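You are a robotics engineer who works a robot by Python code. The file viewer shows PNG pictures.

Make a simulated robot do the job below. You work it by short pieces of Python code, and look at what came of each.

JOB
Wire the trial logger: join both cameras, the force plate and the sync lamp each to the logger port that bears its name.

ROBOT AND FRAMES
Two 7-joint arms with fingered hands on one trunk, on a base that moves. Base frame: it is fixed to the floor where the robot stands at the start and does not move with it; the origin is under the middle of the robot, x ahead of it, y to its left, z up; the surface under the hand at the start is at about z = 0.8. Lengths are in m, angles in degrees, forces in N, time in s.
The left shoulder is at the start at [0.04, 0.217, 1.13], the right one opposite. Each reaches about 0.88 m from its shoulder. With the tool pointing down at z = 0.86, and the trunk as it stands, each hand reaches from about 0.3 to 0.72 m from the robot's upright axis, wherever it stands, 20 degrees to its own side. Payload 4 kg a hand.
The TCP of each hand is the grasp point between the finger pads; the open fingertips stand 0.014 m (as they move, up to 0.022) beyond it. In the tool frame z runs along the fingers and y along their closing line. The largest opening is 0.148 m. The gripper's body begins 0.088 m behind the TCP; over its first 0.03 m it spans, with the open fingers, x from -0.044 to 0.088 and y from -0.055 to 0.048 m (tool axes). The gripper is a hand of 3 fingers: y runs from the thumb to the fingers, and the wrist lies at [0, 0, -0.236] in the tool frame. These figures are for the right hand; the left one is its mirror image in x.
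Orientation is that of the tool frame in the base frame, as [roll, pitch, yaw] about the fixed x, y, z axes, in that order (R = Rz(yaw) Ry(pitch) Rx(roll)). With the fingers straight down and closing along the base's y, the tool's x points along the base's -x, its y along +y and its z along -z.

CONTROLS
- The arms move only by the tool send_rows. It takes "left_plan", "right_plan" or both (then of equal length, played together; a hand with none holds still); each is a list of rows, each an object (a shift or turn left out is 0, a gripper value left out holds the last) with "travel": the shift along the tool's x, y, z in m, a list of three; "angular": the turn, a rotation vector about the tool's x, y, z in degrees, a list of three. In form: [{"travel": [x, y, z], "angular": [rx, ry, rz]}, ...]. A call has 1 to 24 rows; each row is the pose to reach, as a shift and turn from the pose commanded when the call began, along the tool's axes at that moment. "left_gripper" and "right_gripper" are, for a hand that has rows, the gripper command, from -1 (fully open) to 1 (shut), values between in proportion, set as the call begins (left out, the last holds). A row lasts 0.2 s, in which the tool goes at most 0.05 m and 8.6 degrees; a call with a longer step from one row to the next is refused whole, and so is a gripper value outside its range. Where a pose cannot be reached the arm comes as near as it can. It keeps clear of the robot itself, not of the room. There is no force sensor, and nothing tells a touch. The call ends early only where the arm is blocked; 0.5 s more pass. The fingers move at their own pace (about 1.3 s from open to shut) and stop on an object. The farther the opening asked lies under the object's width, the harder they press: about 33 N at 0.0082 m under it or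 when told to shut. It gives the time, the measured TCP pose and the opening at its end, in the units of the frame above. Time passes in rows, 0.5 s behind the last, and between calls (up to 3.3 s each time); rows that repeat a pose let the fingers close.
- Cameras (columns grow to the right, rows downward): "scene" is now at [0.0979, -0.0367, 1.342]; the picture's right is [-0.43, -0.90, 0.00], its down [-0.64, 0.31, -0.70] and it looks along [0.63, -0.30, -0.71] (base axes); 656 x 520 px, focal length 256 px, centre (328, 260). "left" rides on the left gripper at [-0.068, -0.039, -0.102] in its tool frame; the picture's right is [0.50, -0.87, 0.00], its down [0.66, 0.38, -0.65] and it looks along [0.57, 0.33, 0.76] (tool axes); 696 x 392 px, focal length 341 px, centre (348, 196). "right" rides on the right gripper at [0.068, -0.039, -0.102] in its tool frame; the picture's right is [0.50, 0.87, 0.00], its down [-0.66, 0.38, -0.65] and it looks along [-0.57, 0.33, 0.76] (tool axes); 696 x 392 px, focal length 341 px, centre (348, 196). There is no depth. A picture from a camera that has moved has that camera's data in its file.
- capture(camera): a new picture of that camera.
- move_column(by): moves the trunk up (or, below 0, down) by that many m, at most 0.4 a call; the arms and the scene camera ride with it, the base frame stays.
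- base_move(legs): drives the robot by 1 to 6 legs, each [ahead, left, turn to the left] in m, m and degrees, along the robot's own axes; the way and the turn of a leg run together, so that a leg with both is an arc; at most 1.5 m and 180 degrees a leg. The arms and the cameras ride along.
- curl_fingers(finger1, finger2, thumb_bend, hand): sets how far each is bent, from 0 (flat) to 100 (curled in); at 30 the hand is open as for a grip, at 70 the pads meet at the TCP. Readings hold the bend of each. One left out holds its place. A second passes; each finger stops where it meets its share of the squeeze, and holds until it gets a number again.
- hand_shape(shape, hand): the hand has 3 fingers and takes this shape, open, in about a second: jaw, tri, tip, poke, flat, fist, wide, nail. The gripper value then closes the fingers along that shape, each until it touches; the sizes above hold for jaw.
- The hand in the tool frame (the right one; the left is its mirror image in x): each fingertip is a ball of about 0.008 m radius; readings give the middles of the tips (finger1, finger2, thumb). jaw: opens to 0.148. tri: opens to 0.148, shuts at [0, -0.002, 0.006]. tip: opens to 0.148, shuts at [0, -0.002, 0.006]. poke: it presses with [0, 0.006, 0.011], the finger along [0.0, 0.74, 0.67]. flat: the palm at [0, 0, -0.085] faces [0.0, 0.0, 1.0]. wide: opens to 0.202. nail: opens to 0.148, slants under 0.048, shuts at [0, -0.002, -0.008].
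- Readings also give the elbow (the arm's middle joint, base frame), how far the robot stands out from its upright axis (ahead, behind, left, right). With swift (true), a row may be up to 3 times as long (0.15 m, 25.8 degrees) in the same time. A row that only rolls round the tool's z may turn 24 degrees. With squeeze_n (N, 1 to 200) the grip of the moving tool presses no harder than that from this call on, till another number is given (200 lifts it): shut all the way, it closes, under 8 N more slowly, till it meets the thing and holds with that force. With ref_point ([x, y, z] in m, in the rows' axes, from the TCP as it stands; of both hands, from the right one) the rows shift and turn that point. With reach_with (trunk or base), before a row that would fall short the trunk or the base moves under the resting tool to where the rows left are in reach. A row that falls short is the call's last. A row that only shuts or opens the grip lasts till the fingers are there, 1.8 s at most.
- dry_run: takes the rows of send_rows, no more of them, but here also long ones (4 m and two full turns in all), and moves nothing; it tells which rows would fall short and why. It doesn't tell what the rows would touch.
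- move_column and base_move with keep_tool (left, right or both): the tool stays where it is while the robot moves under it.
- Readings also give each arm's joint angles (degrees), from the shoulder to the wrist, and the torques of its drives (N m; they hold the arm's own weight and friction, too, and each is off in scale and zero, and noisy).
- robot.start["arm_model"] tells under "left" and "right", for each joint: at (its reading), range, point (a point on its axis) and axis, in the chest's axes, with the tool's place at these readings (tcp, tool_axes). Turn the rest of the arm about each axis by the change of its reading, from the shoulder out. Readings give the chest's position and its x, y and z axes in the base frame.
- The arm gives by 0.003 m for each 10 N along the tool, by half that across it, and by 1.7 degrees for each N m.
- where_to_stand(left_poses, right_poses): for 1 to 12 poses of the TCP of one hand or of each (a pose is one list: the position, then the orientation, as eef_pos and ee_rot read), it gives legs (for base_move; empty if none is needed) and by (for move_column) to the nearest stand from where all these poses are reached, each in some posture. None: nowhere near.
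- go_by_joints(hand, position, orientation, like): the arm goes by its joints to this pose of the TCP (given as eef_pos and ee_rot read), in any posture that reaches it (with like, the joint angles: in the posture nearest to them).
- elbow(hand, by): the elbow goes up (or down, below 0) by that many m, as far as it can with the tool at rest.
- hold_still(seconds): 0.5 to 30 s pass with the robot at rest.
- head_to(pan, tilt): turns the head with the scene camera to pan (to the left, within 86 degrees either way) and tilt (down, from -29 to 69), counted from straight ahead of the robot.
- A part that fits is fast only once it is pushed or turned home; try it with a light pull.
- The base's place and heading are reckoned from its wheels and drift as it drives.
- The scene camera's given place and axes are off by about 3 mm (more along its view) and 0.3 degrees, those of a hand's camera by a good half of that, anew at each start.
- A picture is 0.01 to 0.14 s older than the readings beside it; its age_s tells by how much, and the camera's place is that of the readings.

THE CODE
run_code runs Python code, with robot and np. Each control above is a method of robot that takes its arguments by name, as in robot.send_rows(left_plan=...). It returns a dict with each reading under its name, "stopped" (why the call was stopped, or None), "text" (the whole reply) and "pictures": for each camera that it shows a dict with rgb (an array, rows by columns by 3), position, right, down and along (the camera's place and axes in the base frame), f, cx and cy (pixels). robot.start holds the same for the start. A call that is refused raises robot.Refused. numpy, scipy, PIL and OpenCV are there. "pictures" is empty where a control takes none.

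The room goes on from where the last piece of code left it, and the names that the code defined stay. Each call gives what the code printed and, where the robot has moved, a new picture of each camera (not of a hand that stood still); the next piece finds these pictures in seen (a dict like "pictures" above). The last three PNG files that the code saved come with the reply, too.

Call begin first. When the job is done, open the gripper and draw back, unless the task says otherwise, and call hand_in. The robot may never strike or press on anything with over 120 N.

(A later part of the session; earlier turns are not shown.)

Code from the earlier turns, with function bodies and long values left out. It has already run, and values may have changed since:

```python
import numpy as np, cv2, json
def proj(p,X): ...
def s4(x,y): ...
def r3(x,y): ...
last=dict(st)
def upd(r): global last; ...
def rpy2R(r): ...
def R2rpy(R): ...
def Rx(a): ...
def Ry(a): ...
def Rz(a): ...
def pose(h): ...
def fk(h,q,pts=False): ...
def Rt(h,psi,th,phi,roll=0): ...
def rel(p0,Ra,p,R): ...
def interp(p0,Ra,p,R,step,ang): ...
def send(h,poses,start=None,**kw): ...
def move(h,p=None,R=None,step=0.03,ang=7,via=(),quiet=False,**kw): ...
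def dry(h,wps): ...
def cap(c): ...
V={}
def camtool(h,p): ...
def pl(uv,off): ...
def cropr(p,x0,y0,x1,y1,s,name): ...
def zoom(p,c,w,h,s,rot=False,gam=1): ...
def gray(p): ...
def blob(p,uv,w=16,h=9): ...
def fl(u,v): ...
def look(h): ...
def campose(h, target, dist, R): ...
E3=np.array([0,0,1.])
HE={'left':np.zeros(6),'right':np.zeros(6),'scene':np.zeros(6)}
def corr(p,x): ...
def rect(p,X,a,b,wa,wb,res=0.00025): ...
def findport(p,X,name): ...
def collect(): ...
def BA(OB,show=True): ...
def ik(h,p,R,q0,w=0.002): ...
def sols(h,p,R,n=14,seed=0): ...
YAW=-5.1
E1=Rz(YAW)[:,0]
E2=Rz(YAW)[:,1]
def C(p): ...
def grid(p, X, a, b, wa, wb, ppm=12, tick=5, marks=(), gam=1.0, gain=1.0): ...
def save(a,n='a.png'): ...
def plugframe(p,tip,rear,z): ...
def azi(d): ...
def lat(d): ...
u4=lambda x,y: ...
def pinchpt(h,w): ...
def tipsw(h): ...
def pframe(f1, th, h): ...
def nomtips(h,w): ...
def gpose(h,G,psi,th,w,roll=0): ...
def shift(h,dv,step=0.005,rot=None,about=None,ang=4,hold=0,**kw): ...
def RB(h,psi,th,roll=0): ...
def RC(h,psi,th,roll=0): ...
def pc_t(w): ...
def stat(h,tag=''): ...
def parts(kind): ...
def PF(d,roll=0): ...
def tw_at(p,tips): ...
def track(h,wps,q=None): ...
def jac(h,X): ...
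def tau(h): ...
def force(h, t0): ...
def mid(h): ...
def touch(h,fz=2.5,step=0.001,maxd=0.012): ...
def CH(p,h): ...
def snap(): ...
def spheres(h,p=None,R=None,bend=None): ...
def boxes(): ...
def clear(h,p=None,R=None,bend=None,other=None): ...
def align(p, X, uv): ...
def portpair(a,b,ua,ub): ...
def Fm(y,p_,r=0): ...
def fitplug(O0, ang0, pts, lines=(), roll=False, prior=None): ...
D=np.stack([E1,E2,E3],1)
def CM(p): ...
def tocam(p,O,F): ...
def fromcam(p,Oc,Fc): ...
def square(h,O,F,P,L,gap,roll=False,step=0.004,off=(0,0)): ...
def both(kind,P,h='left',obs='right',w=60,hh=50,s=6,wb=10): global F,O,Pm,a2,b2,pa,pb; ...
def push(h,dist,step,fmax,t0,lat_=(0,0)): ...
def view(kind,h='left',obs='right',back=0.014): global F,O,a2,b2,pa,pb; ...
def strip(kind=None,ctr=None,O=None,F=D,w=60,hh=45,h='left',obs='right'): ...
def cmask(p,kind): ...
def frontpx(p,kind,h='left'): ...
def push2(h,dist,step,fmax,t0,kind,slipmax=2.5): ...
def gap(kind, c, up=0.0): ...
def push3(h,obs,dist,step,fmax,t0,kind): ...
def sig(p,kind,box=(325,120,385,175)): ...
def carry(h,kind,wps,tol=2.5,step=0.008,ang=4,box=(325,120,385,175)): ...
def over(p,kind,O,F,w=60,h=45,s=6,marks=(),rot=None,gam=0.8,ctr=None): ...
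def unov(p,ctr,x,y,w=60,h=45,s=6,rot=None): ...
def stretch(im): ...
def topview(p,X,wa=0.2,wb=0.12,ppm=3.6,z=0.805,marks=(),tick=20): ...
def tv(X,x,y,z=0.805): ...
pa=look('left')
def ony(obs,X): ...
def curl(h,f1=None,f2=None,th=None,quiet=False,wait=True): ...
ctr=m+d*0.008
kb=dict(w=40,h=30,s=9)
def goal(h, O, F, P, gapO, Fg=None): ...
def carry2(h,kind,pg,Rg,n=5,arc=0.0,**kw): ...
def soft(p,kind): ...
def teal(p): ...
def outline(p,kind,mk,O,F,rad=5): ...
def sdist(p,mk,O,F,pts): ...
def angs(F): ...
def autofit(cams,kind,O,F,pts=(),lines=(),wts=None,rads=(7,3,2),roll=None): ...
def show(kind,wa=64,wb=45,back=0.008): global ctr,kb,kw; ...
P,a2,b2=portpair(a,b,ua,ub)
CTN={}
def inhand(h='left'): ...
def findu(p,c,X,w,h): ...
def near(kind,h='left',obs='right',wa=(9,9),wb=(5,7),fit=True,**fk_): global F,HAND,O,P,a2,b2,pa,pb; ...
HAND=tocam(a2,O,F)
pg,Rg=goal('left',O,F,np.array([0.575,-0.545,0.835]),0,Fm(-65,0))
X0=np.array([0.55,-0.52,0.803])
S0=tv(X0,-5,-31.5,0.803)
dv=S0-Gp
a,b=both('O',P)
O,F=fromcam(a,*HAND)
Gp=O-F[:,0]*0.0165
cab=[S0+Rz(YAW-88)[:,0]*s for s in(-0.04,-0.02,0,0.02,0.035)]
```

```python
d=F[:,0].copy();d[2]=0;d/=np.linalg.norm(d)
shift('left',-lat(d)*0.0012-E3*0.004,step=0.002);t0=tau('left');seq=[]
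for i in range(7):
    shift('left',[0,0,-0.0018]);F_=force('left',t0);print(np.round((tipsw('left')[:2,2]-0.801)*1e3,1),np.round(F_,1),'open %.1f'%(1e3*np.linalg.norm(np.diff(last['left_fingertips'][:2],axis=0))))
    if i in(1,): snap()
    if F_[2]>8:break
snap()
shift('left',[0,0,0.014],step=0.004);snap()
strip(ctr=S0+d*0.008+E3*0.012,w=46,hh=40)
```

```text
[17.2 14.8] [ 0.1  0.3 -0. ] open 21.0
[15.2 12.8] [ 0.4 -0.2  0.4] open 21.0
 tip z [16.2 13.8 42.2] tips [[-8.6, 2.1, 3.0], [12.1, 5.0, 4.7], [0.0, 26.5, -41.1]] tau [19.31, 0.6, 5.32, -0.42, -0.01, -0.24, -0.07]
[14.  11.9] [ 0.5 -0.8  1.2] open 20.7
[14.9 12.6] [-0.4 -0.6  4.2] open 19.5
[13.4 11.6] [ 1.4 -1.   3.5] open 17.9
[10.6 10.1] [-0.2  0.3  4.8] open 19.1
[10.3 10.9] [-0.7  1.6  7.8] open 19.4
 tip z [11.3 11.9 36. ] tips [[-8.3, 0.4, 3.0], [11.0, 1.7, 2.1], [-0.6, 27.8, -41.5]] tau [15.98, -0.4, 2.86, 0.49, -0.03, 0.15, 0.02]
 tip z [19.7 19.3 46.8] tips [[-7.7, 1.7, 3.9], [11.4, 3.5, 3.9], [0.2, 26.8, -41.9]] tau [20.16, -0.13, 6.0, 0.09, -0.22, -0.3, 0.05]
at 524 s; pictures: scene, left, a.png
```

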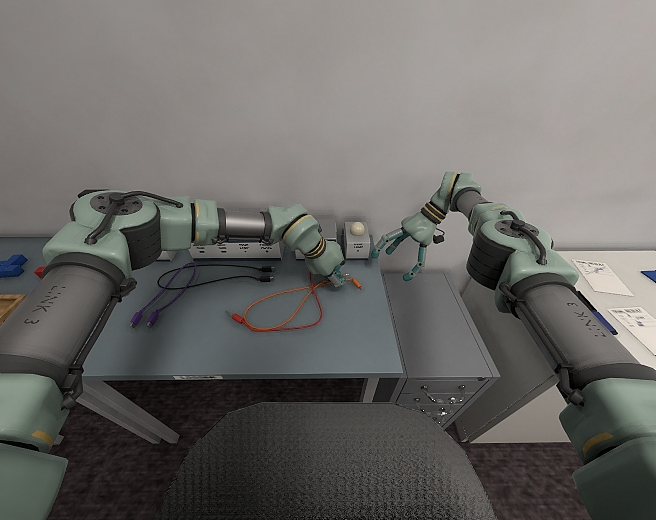

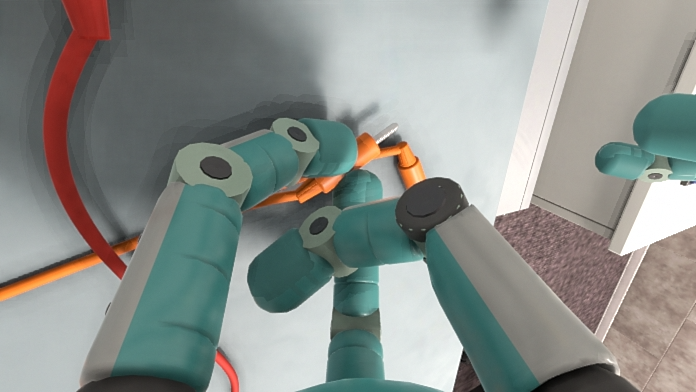

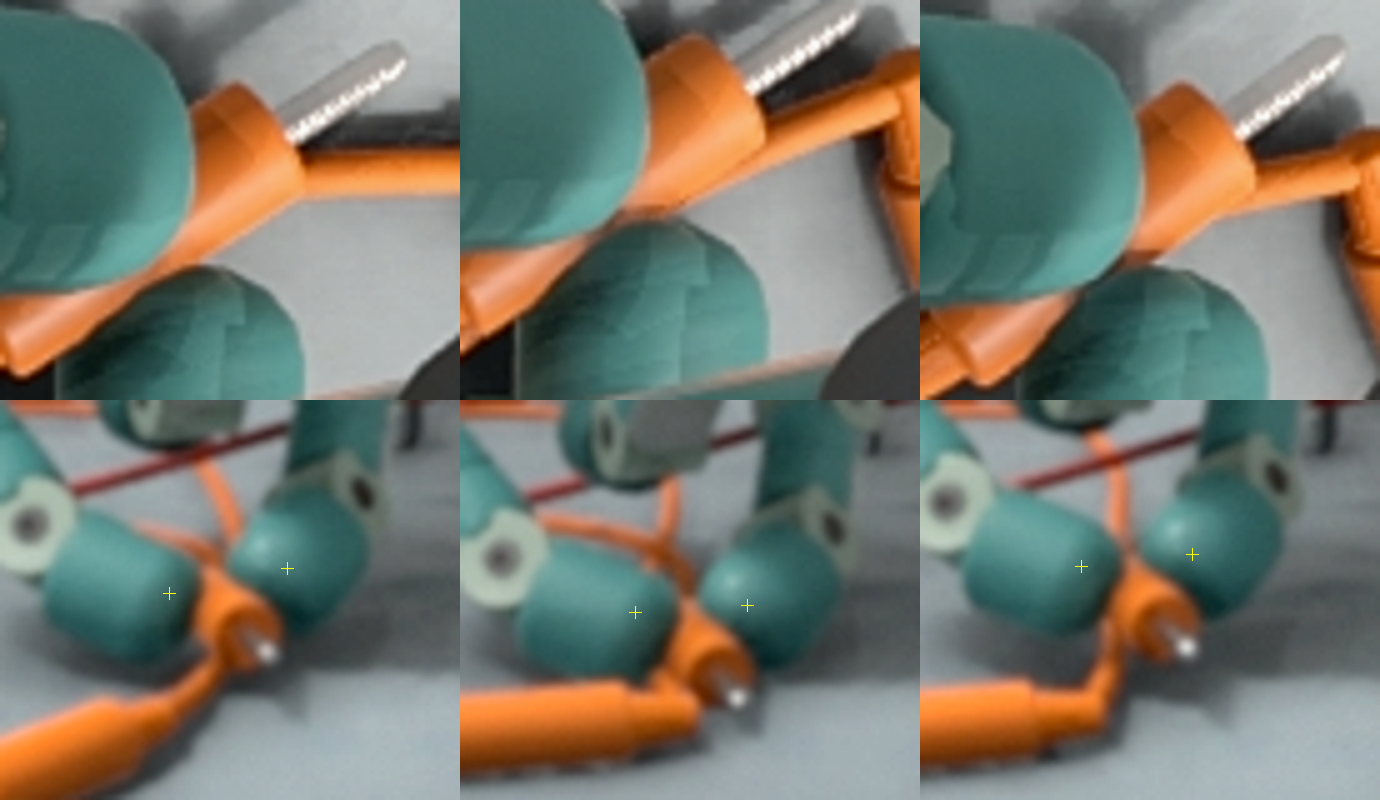

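```python
a=C(look('left'));O,F=fromcam(a,*HAND);O,F=autofit([a],'O',O+0.002*(a['position']-O)/np.linalg.norm(a['position']-O),Fm(angs(F)[0],-3),rads=(3,2));HAND=tocam(a,O,F);print(inhand())
Oh=np.array([0.52,-0.545,0.862]);Fh=Fm(-90,22)
pg,Rg=goal('left',O,F,Oh,0,Fh)
track('left',[('hold',pg,Rg)])
def Rchuck(h,F_):
    # tool z against the plug's direction, thumb up
    z=-F_[:,0];y=-F_[:,2];return np.stack([np.cross(y,z),y,z],1)
Rr=Rchuck('right',Fh);pr=Oh+Fh[:,0]*(0.006-0.0035)
q=track('right',[('via',[0.50,-0.68,0.92],Rt('right',90,35,178)),('via2',[0.50,-0.68,0.92],Rt('right',90,45,-120)),('pre',pr+Fh[:,0]*0.06,Rr),('chuck',pr,Rr)])
print(clear('left',pg,Rg),clear('right',pr,Rr,bend=[62,62,62],other=spheres('left',pg,Rg)))
```

```text
n [62] med [0.33] shift [2.9 1.8 2.8] yaw,pitch,roll [-58.4   6.    0. ]
[[-14.5, 8.4, 5.0], [-14.7, -10.8, 4.6]]
hold [ 76.  24. -83.  84. -92.  59. -52.] err 0.0 margin 47 elbow [ 0.3898 -0.1197  1.0345] wrist [ 0.535  -0.3582  1.0267]
via [ 85.  50. -82.  85. -90.  88.  37.] err 0.0 margin 59 elbow [ 0.2317 -0.9248  1.0984] wrist [ 0.488  -0.8147  1.1131]
via2 [ 79.  52. -77.  82. -82.  86. -31.] err 0.0 margin 62 elbow [ 0.2196 -0.9317  1.075 ] wrist [ 0.4852 -0.846   1.0867]
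pre [  58.   43.  -60.   76.  -71.   78. -101.] err 0.0 margin 66 elbow [ 0.2263 -0.8949  0.9803] wrist [ 0.4954 -0.8204  0.9738]
chuck [ 57.  38. -61.  78. -72.  71. -96.] err 0.0 margin 61 elbow [ 0.2415 -0.8693  0.9623] wrist [ 0.5003 -0.765   0.9513]
{'desk': 47, 'FP': 85, 'other': 93} {'desk': 36, 'bulb': 81, 'other': 2}
at 524 s; pictures: scene
```

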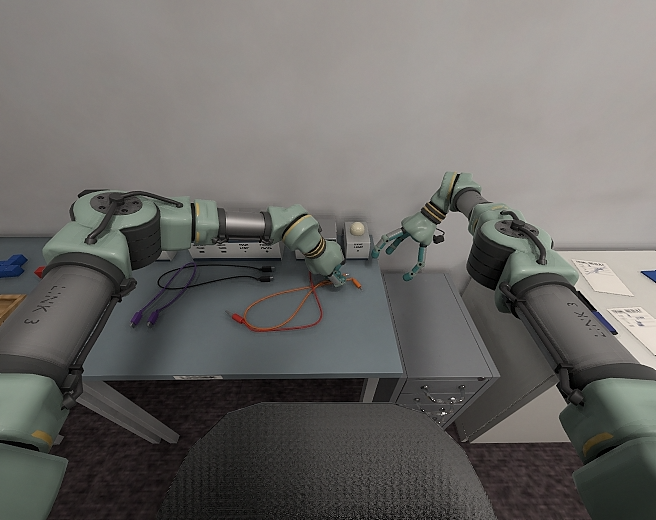

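```python
import inspect
print(stat.__doc__ if hasattr(stat,'__doc__') else '')
print(pose('left')); print(pose('right'))
for c in ['scene','left','right']:
    p=cap(c)
    from PIL import Image
    Image.fromarray(p['rgb']).save(f'/tmp/now_{c}.png')
```

```text
None
(array([ 0.5831, -0.5166,  0.8243]), array([[-0.8622, -0.4483,  0.2358],
       [-0.5059,  0.738 , -0.4466],
       [ 0.0262, -0.5044, -0.8631]]))
(array([ 0.6054, -0.664 ,  0.8475]), array([[-0.3918, -0.9147, -0.0989],
       [-0.7791,  0.2727,  0.5645],
       [-0.4894,  0.2983, -0.8195]]))
at 524 s; pictures: now_scene.png, now_left.png, now_right.png
```

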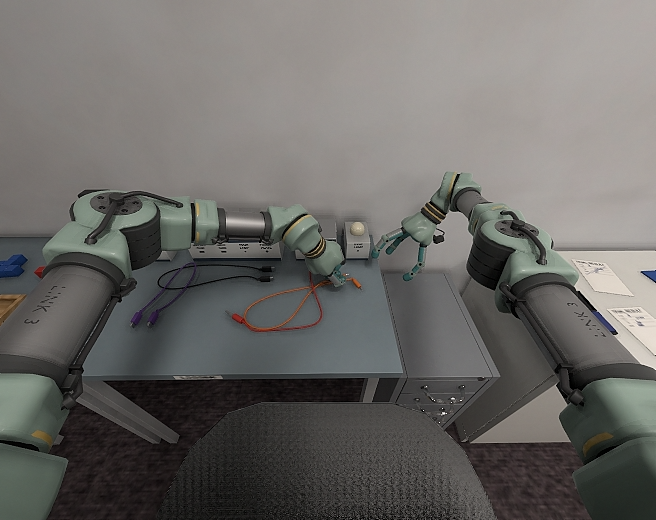

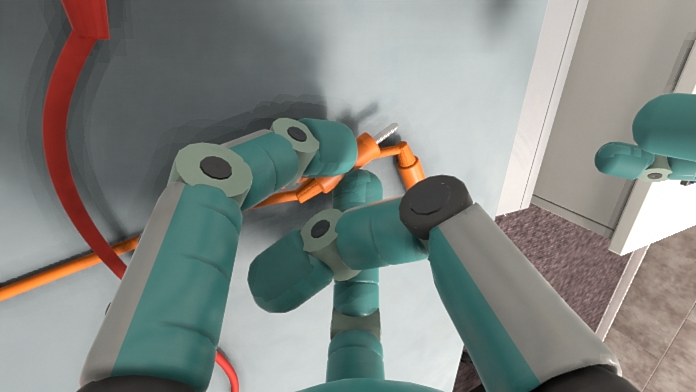

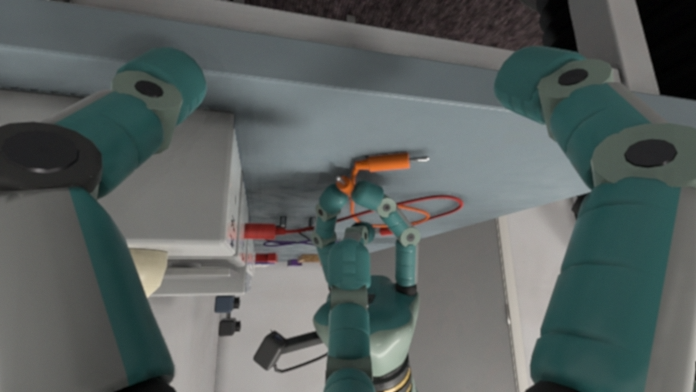

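```python
print(last['left_fingertips'], last['left_bend'], inhand('left'))
pw=np.array([0.50,-0.68,0.92]);Rw=Rt('right',90,35,178)
print(clear('right',pw,Rw))
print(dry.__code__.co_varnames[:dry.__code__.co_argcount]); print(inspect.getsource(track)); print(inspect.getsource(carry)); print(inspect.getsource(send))
```

```text
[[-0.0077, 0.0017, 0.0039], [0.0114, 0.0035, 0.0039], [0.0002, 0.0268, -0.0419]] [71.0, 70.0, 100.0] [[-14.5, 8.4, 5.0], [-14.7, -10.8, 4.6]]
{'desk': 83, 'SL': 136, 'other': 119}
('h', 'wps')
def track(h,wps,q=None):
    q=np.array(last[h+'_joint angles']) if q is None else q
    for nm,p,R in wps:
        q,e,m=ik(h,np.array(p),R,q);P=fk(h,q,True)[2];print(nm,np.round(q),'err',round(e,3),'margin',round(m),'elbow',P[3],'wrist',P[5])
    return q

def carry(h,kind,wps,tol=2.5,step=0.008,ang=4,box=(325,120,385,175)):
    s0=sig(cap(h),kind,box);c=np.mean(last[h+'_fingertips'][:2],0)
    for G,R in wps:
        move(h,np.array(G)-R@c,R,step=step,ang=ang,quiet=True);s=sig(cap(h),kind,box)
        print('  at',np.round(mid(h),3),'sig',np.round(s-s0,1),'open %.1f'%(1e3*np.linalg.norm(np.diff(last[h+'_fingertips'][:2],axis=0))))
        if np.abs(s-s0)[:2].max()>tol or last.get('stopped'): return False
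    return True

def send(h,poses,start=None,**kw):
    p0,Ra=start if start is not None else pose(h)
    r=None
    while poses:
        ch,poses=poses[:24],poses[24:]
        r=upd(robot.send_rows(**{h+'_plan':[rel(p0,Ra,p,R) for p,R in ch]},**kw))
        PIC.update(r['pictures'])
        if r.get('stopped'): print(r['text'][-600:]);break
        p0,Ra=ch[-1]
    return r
at 524 s; pictures: none, as the robot has not moved
```

```python
move('right',pw,Rw)
ok=carry2('left','O',pg,Rg,n=5)
print(ok, inhand('left'))
```

```text
right at [ 0.4964 -0.678   0.9225] err mm [-3.6  2.   2.5] deg [-0.2  0.1 -0.1] q [86.7, 50.6, -85.7, 88.0, -88.1, 84.7, 39.7]
  at [ 0.571 -0.52   0.827] sig [-3.  -8.6 64. ] open 19.2
False [[-14.5, 8.4, 5.0], [-14.7, -10.8, 4.6]]
at 527 s; pictures: scene, right, left
```

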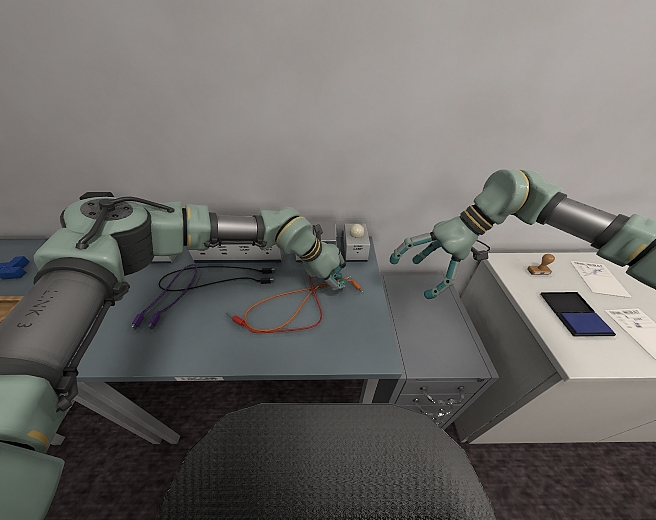

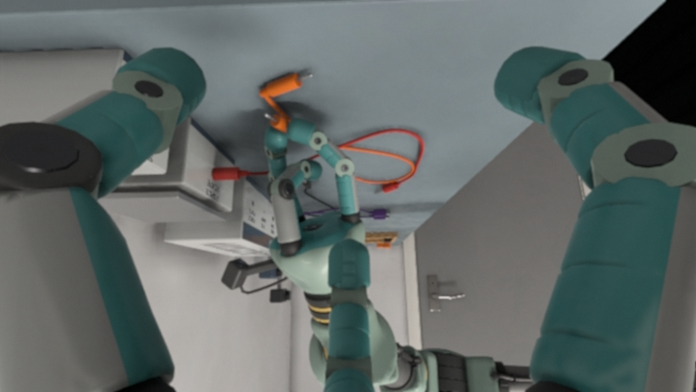

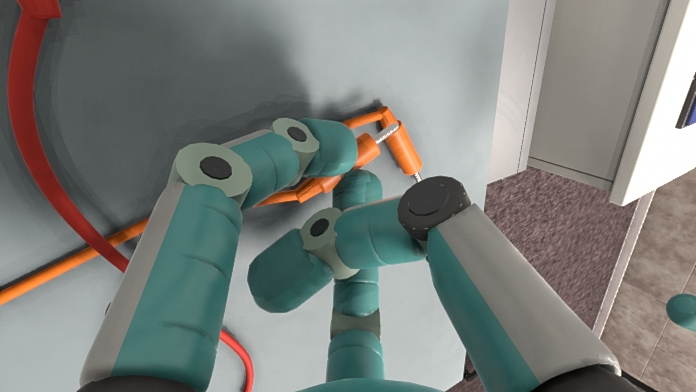

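```python
ok=carry2('left','O',pg,Rg,n=4,tol=30)
print(ok, inhand('left'), pose('left')[0])
```

```text
at [ 0.558 -0.523  0.837] sig [   3.4    1.4 -146. ] open 19.2
  at [ 0.545 -0.526  0.843] sig [   0.4    6.5 -310. ] open 19.2
  at [ 0.533 -0.524  0.851] sig [   0.2    7.2 -292. ] open 19.2
  at [ 0.52  -0.531  0.86 ] sig [  -0.     7.9 -250. ] open 19.2
True [[-14.5, 8.4, 5.0], [-14.7, -10.8, 4.6]] [ 0.5225 -0.5303  0.8642]
at 531 s; pictures: scene, left
```

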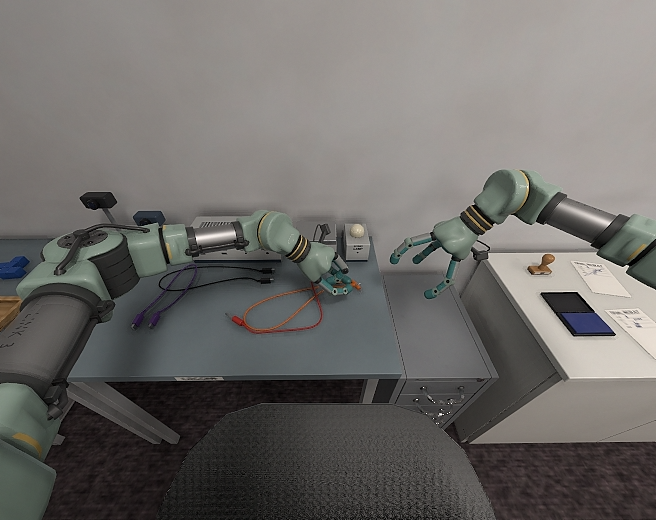

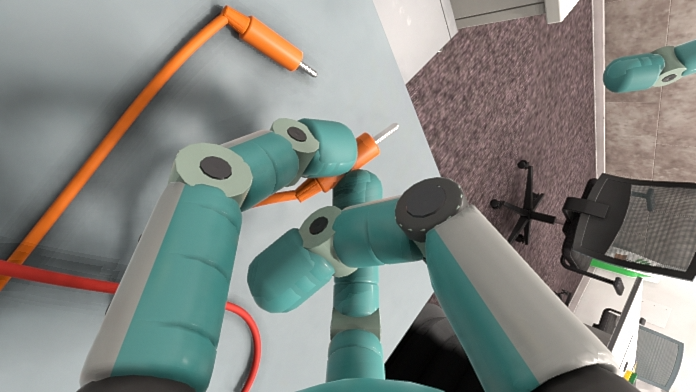

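```python
a=C(look('left'));O,F=fromcam(a,*HAND);print(O,angs(F))
curl('right',60,60,60)
Fh=Fm(-90,22)
Rr=Rchuck('right',F@Rx(0)) 
print(Rr)
Rr=Rchuck('right',Fh)
pr=O+Fh[:,0]*0.0025
q=track('right',[('a',pw,Rt('right',90,45,-120)),('b',pr+Fh[:,0]*0.06,Rr),('c',pr,Rr)])
print(clear('right',pw,Rt('right',90,45,-120)),clear('right',pr+Fh[:,0]*0.06,Rr),clear('right',pr,Rr))
```

```text
[ 0.5177 -0.5451  0.8605] [-89.909   21.558    0.1093]
bend [60.0, 60.0, 60.0] tips [[23.2, 14.2, 5.8], [-22.8, 13.4, 6.5], [0.1, -27.4, 5.2]]
[[ 0.9962 -0.0302  0.0812]
 [-0.0866 -0.3662  0.9265]
 [ 0.0018 -0.93   -0.3674]]
a [ 78.  51. -77.  82. -82.  85. -31.] err 0.0 margin 62 elbow [ 0.2199 -0.9331  1.0783] wrist [ 0.4852 -0.846   1.0867]
b [  57.   43.  -60.   76.  -71.   78. -101.] err 0.0 margin 66 elbow [ 0.2243 -0.8959  0.9826] wrist [ 0.4931 -0.8205  0.9723]
c [ 56.  38. -61.  78. -72.  70. -96.] err 0.0 margin 61 elbow [ 0.2396 -0.8699  0.9647] wrist [ 0.4981 -0.7651  0.9498]
{'desk': 84, 'SL': 144, 'other': 124} {'desk': 56, 'SL': 100, 'other': 43} {'desk': 33, 'bulb': 83, 'other': -1}
at 534 s; pictures: scene, right
```

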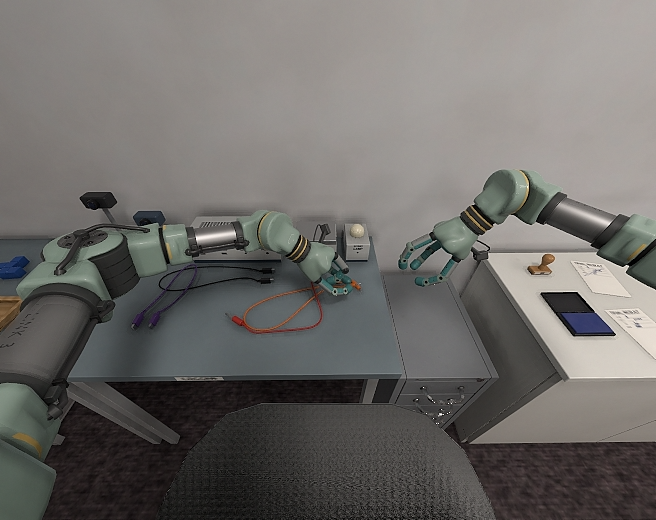

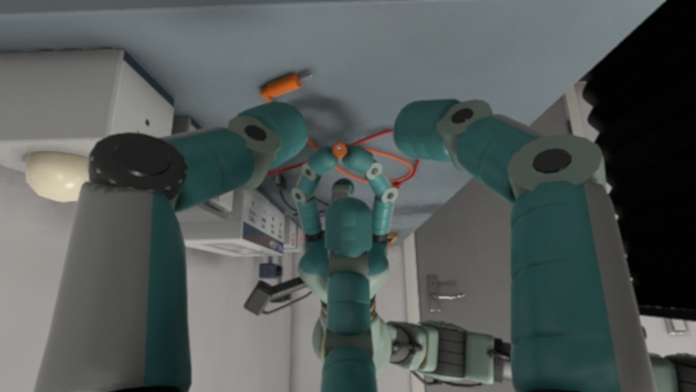

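```python
move('right',pr+Fh[:,0]*0.04,Rr,via=[(pw,Rt('right',90,45,-120)),(pr+Fh[:,0]*0.07,Rr)])
pa=look('left');pb=look('right');a,b=C(pa),C(pb)
O,F=fromcam(a,*HAND)
```

```text
right at [ 0.5136 -0.5853  0.8766] err mm [-0.6 -0.9  0.1] deg [ 0.4 -0.1 -0.2] q [57.8, 42.8, -63.2, 78.8, -67.5, 72.3, -99.4]
at 540 s; pictures: scene, right
```

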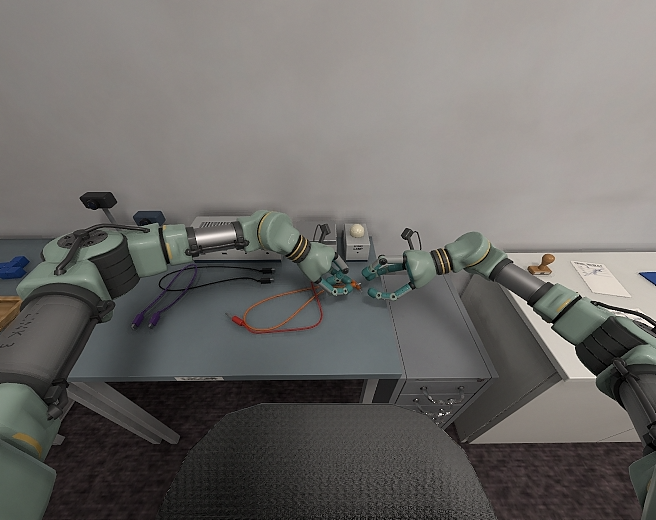

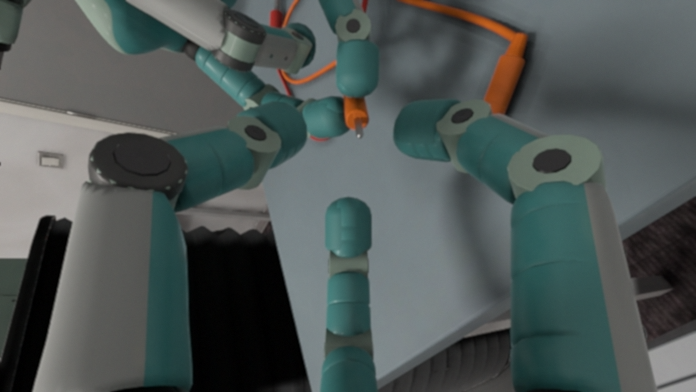

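```python
def duo(kind,O,F,wa=90,wb=60,marks=(),ctr=None,A_=None,B_=None):
    A_=a if A_ is None else A_;B_=b if B_ is None else B_
    sa=max(1,int(480/wa));sb=max(1,int(480/wb))
    A=over(A_,kind,O,F,w=wa,h=int(360/sa),s=sa,marks=marks,ctr=ctr,rot=False);B=over(B_,kind,O,F,w=wb,h=int(360/sb),s=sb,marks=marks,ctr=ctr,rot=False)
    n=min(len(A),len(B));save(np.hstack([A[:n],B[:n]]))
duo('O',O,F,marks=list(tipsw('right'))+list(tipsw('left')[:2]),wa=120,wb=80)
Image.fromarray(pa['rgb']).save('l.png')
```

```text
at 540 s; pictures: a.png, l.png
```

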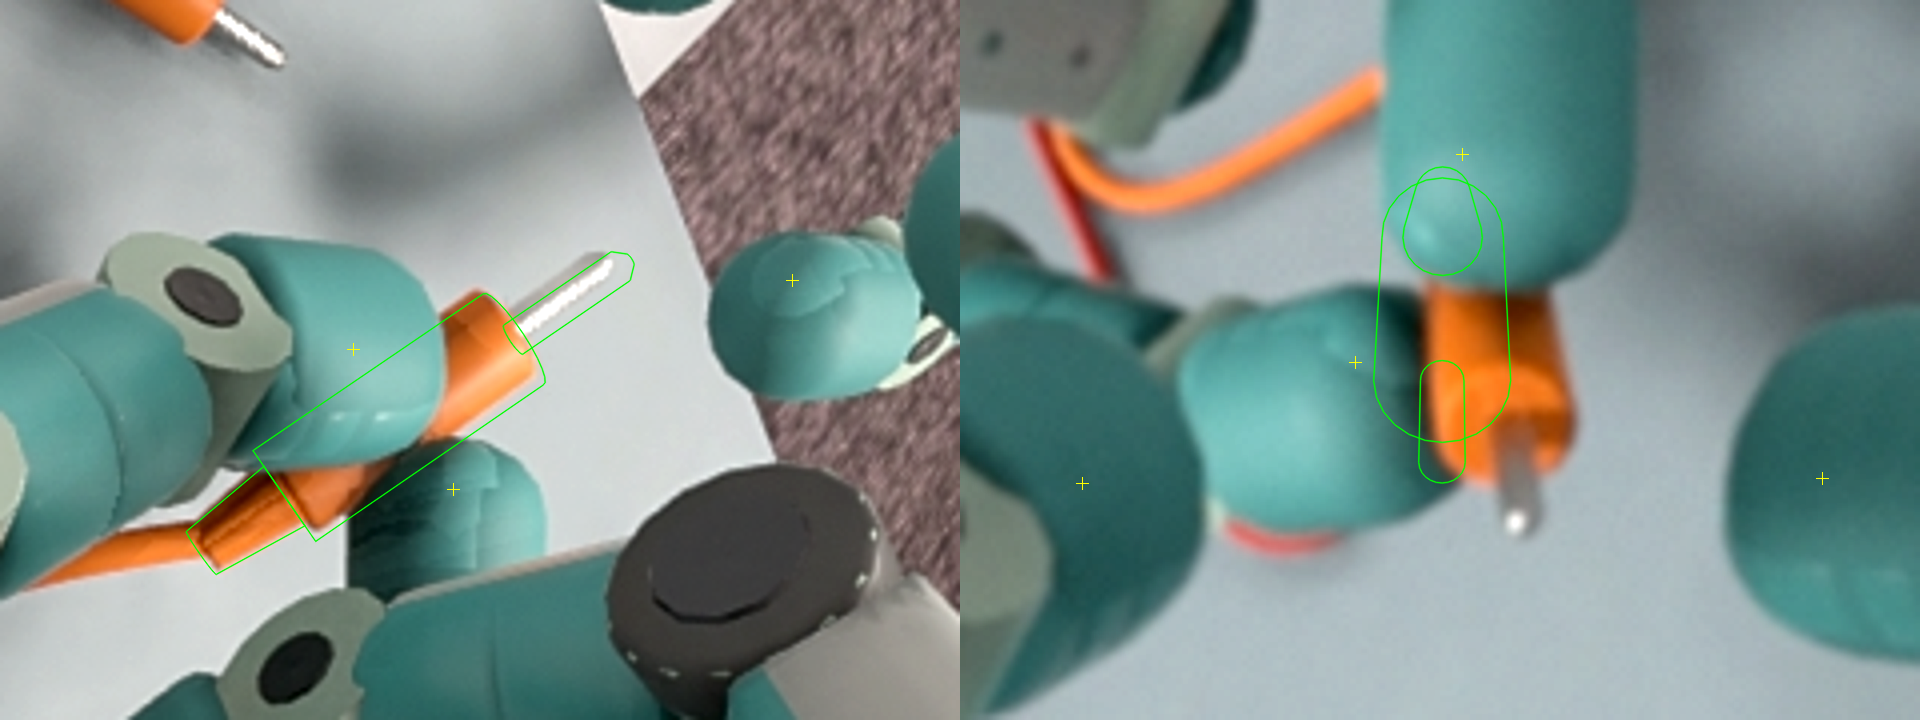

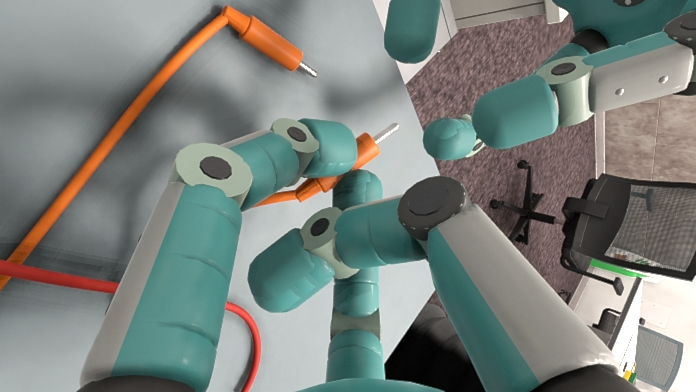

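```python
from scipy.optimize import least_squares
def shifted(c,d):
    c=dict(c);c['position']=np.array(c['position'])+d;return c
def px(c,ctr,x,y,w,s):  # pixel from duo picture coordinates
    h=int(360/s);cc=proj(c,ctr);u,v=int(round(cc[0])),int(round(cc[1]))
    return np.array([(x+.5)/s+u-w,(y+.5)/s+v-h])
ctr=O-F[:,0]*0.004
TR=tipsw('right');TL=tipsw('left')
print([np.round(proj(a,t)) for t in TR],[np.round(proj(b,t)) for t in TL])
uL_tip=px(a,ctr,618,262,120,4);uL_front=px(a,ctr,505,335,120,4);uL_rear=px(a,ctr,198,552,120,4)
uR_tip=px(b,ctr,1517-960,520,80,6);uR_front=px(b,ctr,1510-960,428,80,6)
k=int(np.argmin([np.linalg.norm(proj(a,t)-px(a,ctr,792,280,120,4)) for t in TR]))
k2=int(np.argmin([np.linalg.norm(proj(b,t)-px(b,ctr,1462-960,155,80,6)) for t in TL[:2]]))
def res(x):
    d=x[:3]*1e-3;O_=O+x[3:6]*1e-3;F_=Fm(x[6],x[7]);bb=shifted(b,d);e=F_[:,0]
    r=[proj(a,O_+e*0.0133)-uL_tip,proj(a,O_)-uL_front,proj(a,O_-e*0.038)-uL_rear,proj(bb,O_+e*0.0133)-uR_tip,proj(bb,O_)-uR_front,
       0.5*(proj(a,TR[k]+d)-px(a,ctr,790,315,120,4)),0.5*(proj(bb,TL[k2])-px(b,ctr,1512-960,191,80,6)),0.3*(proj(bb,TL[1-k2])-px(b,ctr,1390-960,410,80,6))*[0,1],x[:3]*0.1]
    return np.concatenate(r)
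s_=least_squares(res,[0,0,0,0,0,0,-90,22]);print(np.round(s_.x,1),np.round(s_.fun,1))
DEL=s_.x[:3]*1e-3;O2_=O+s_.x[3:6]*1e-3;F2_=Fm(*s_.x[6:8])
print('left tips in plug',np.round((TL[:2]-O2_)@F2_*1e3,1))
duo('O',O2_,F2_,wa=120,wb=80,B_=shifted(b,DEL),marks=list(TR+DEL)+list(TL[:2]))
```

```text
[array([414.,  38.]), array([444., 130.]), array([495., 109.])] [array([350.,  75.]), array([332., 109.]), array([292.,  37.])]
[ -0.1   5.6   3.    0.1  -0.3  -0.8 -90.3  20.1] [-1.1  0.1  0.8  0.1  0.2 -0.4 -0.1 -0.3 -0.2  0.2  0.   0.1  0.5  0.4  0.  -0.3 -0.   0.6  0.3]
left tips in plug [[-15.2  11.5   5.4]
 [-13.5  -8.4   4.5]]
at 540 s; pictures: a.png
```

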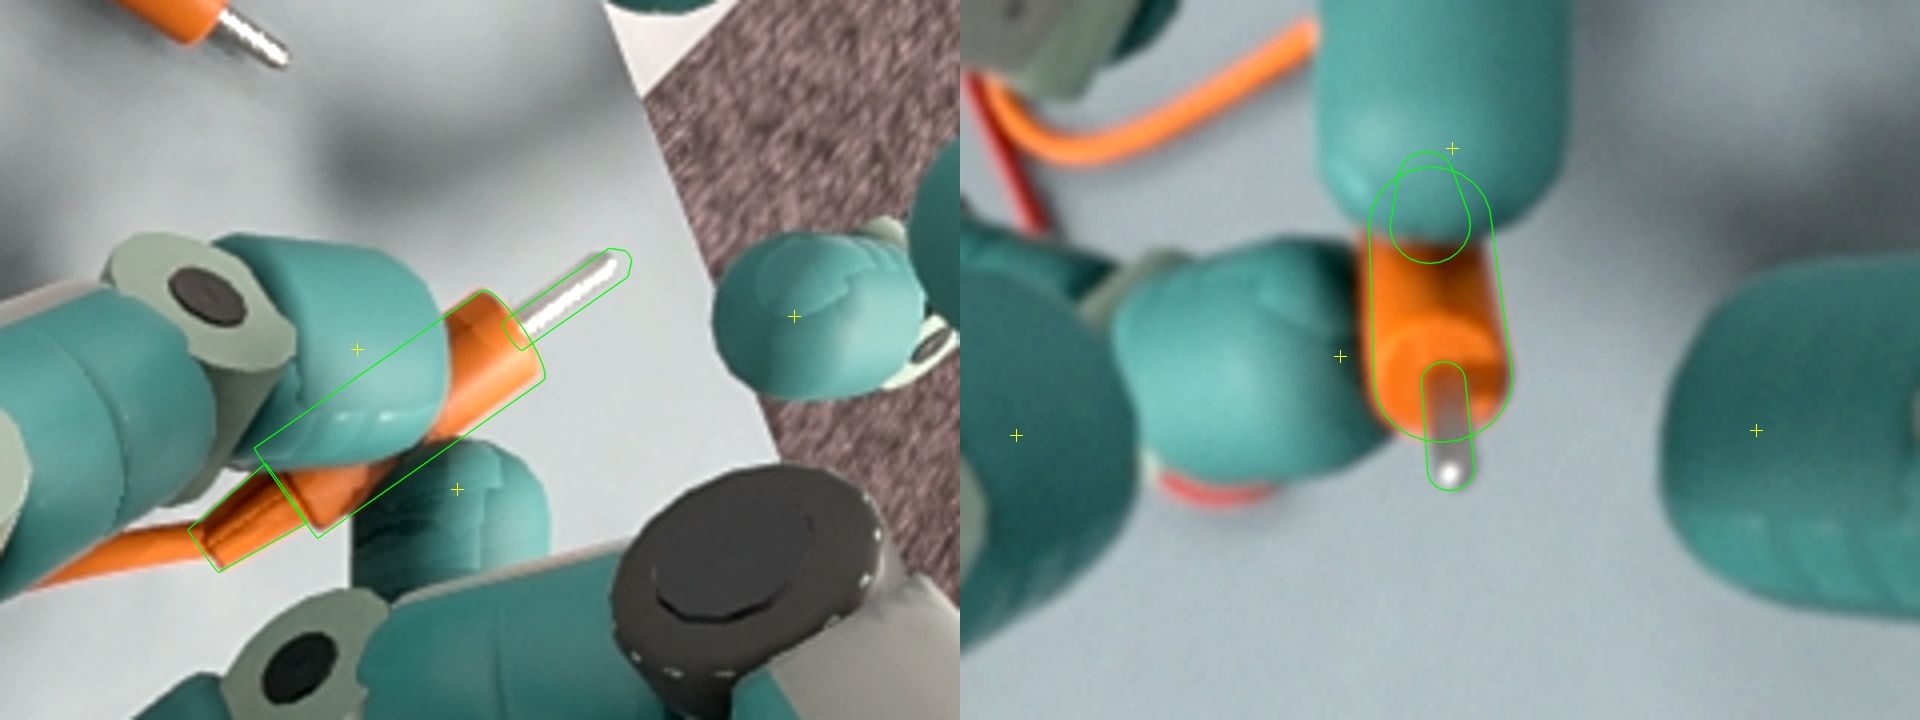

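```python
O,F=O2_,F2_;HAND=tocam(a,O,F)
Rr=Rchuck('right',F);pr=O+F[:,0]*0.0135-DEL
curl('right',65,65,65)
move('right',pr+F[:,0]*0.004,Rr,via=[(pr+F[:,0]*0.02,Rr)],step=0.005)
def pair():
    global pa,pb,a,b
    pa=look('left');pb=look('right');a=C(pa);b=shifted(C(pb),DEL)
pair();O,F=fromcam(a,*HAND)
def rt(): return np.round((tipsw('right')+DEL-O)@F*1e3,1).tolist()
print(rt())
duo('O',O,F,wa=120,wb=80,marks=list(tipsw('right')+DEL)+list(tipsw('left')[:2]))
```

```text
bend [65.0, 65.0, 65.0] tips [[15.3, 8.4, 6.4], [-14.8, 8.6, 6.0], [-0.2, -16.9, 5.4]]
right at [ 0.5172 -0.5677  0.8623] err mm [ 0.8 -0.4 -0.4] deg [-0.3  0.1  0.1] q [56.2, 40.3, -63.1, 77.5, -67.2, 70.7, -100.1]
[[11.5, 16.2, -9.0], [12.0, -13.9, -9.2], [12.4, 0.7, 16.3]]
at 544 s; pictures: scene, right, a.png
```

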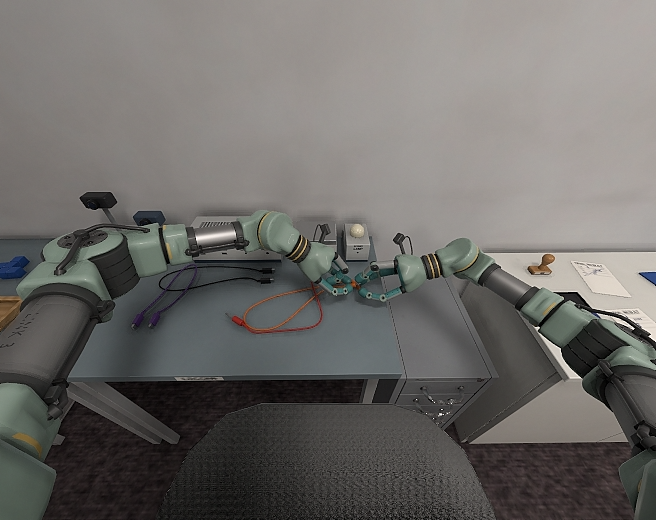

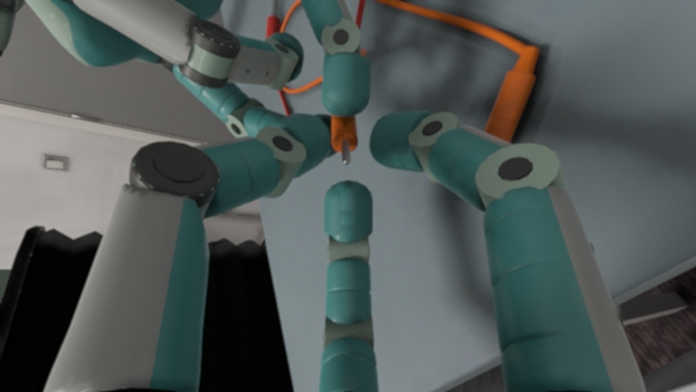

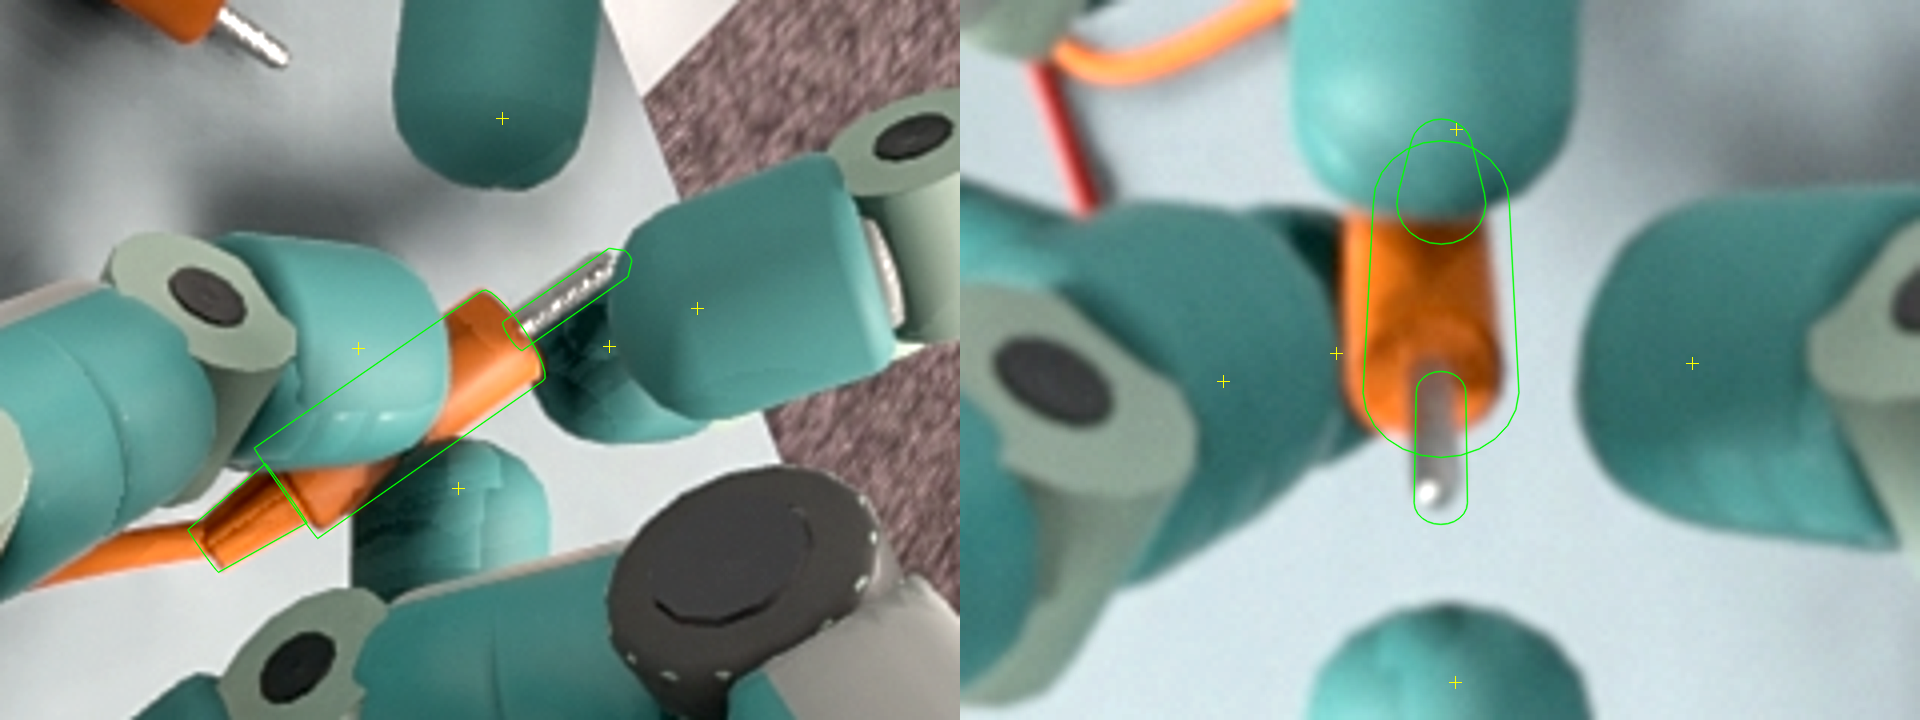

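```python
DEL=DEL+0.0008*np.array(b['right'])+0.0008*np.array(b['down'])
c3=tipsw('right').mean(0)+DEL
dv=O+F[:,0]*0.0085-c3;print(np.round(dv@F*1e3,1))
shift('right',dv,step=0.002)
curl('right',67.5,67.5,67.5)
pair();O,F=fromcam(a,*HAND);print(rt())
duo('O',O,F,wa=80,wb=60,marks=list(tipsw('right')+DEL)+list(tipsw('left')[:2]))
```

```text
[-4.  -0.9  1.7]
bend [67.0, 67.0, 67.0] tips [[11.7, 7.0, 5.5], [-11.6, 6.5, 6.0], [0.0, -12.9, 5.2]]
[[8.5, 10.5, -5.9], [8.0, -12.8, -5.4], [8.7, -1.2, 14.0]]
at 548 s; pictures: scene, right, a.png
```

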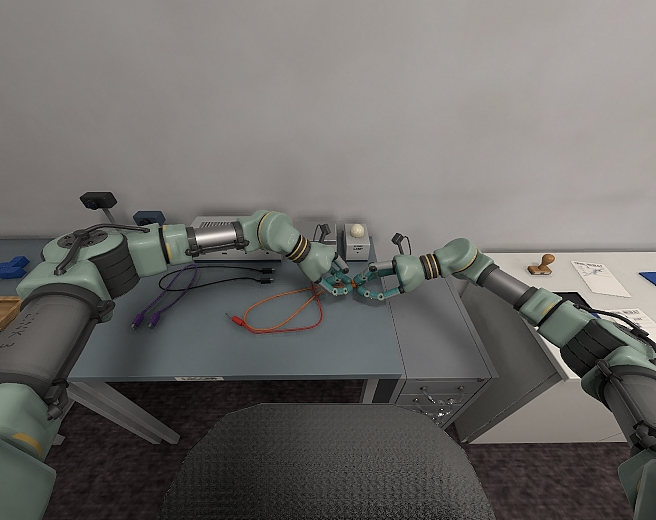

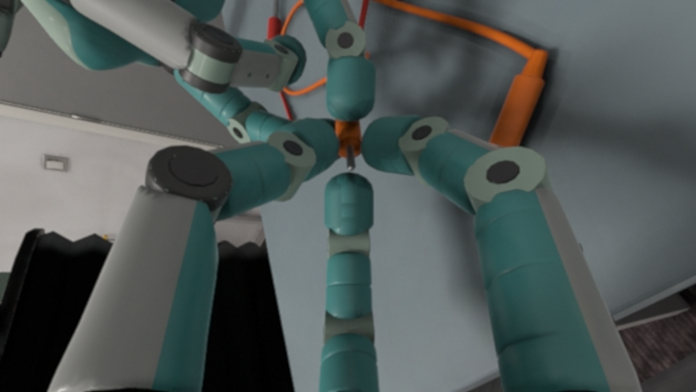

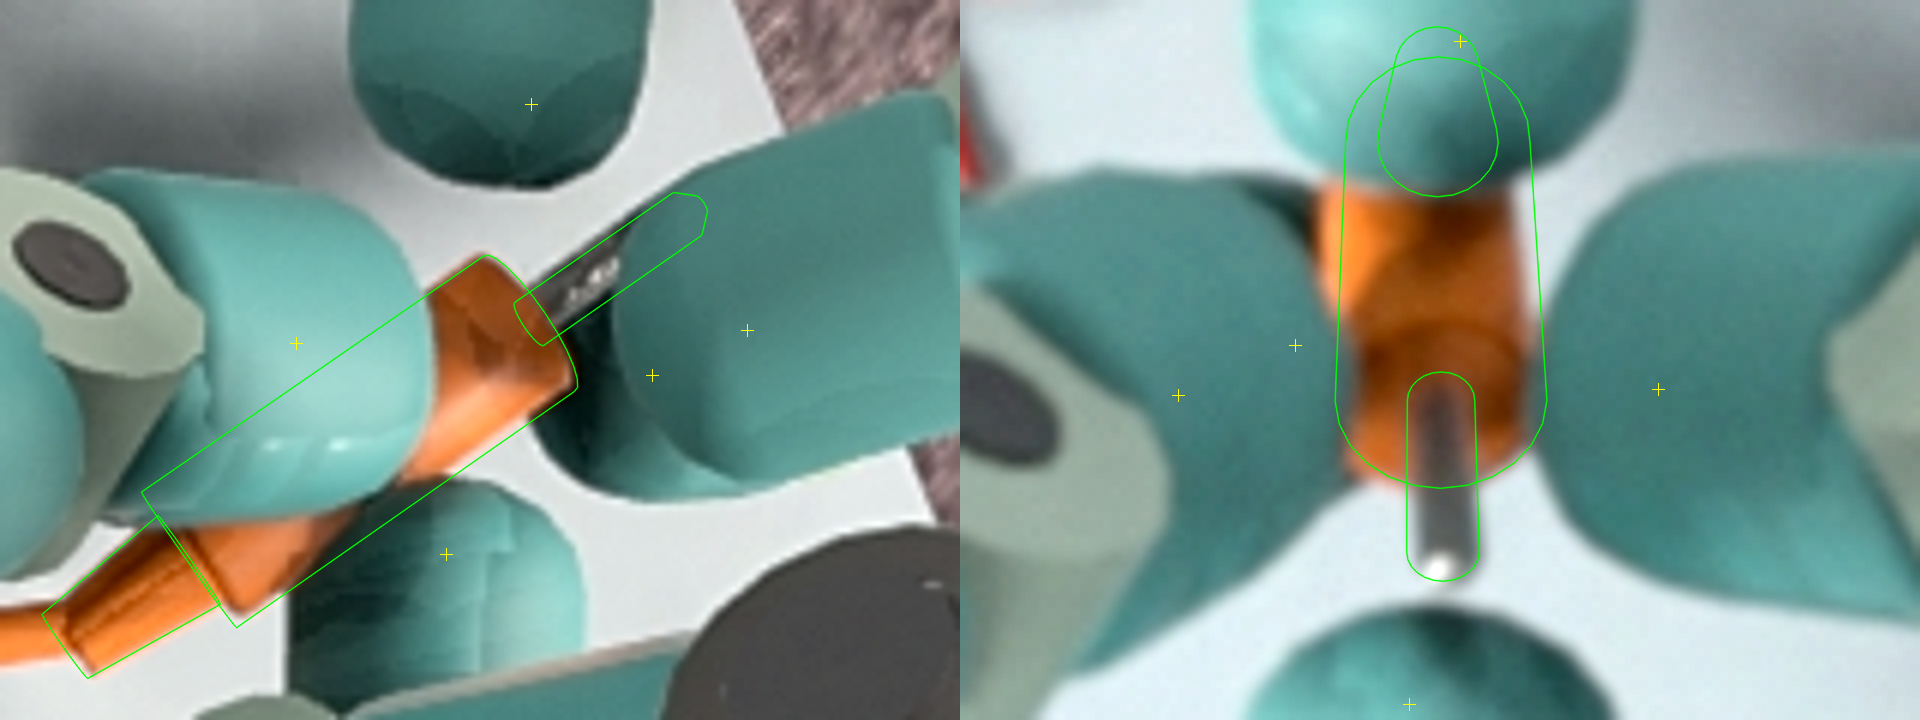

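```python
curl('right',69,69,69)
curl('right',73,73,73)
pair();O,F=fromcam(a,*HAND);print(rt(), last['left_fingertips'])
duo('O',O,F,wa=80,wb=60,marks=list(tipsw('right')+DEL)+list(tipsw('left')[:2]))
```

```text
bend [69.0, 69.0, 69.0] tips [[8.3, 5.5, 6.4], [-9.4, 4.6, 5.4], [-0.1, -10.1, 5.5]]
bend [71.0, 71.0, 72.0] tips [[7.0, 2.9, 4.1], [-6.2, 3.2, 3.3], [0.2, -3.4, 3.3]]
[[10.0, 5.8, -1.6], [10.8, -7.4, -1.9], [10.7, -1.0, 4.7]] [[-0.0081, 0.0025, 0.0036], [0.0116, 0.004, 0.0048], [0.0005, 0.0271, -0.0426]]
at 553 s; pictures: scene, right, a.png
```

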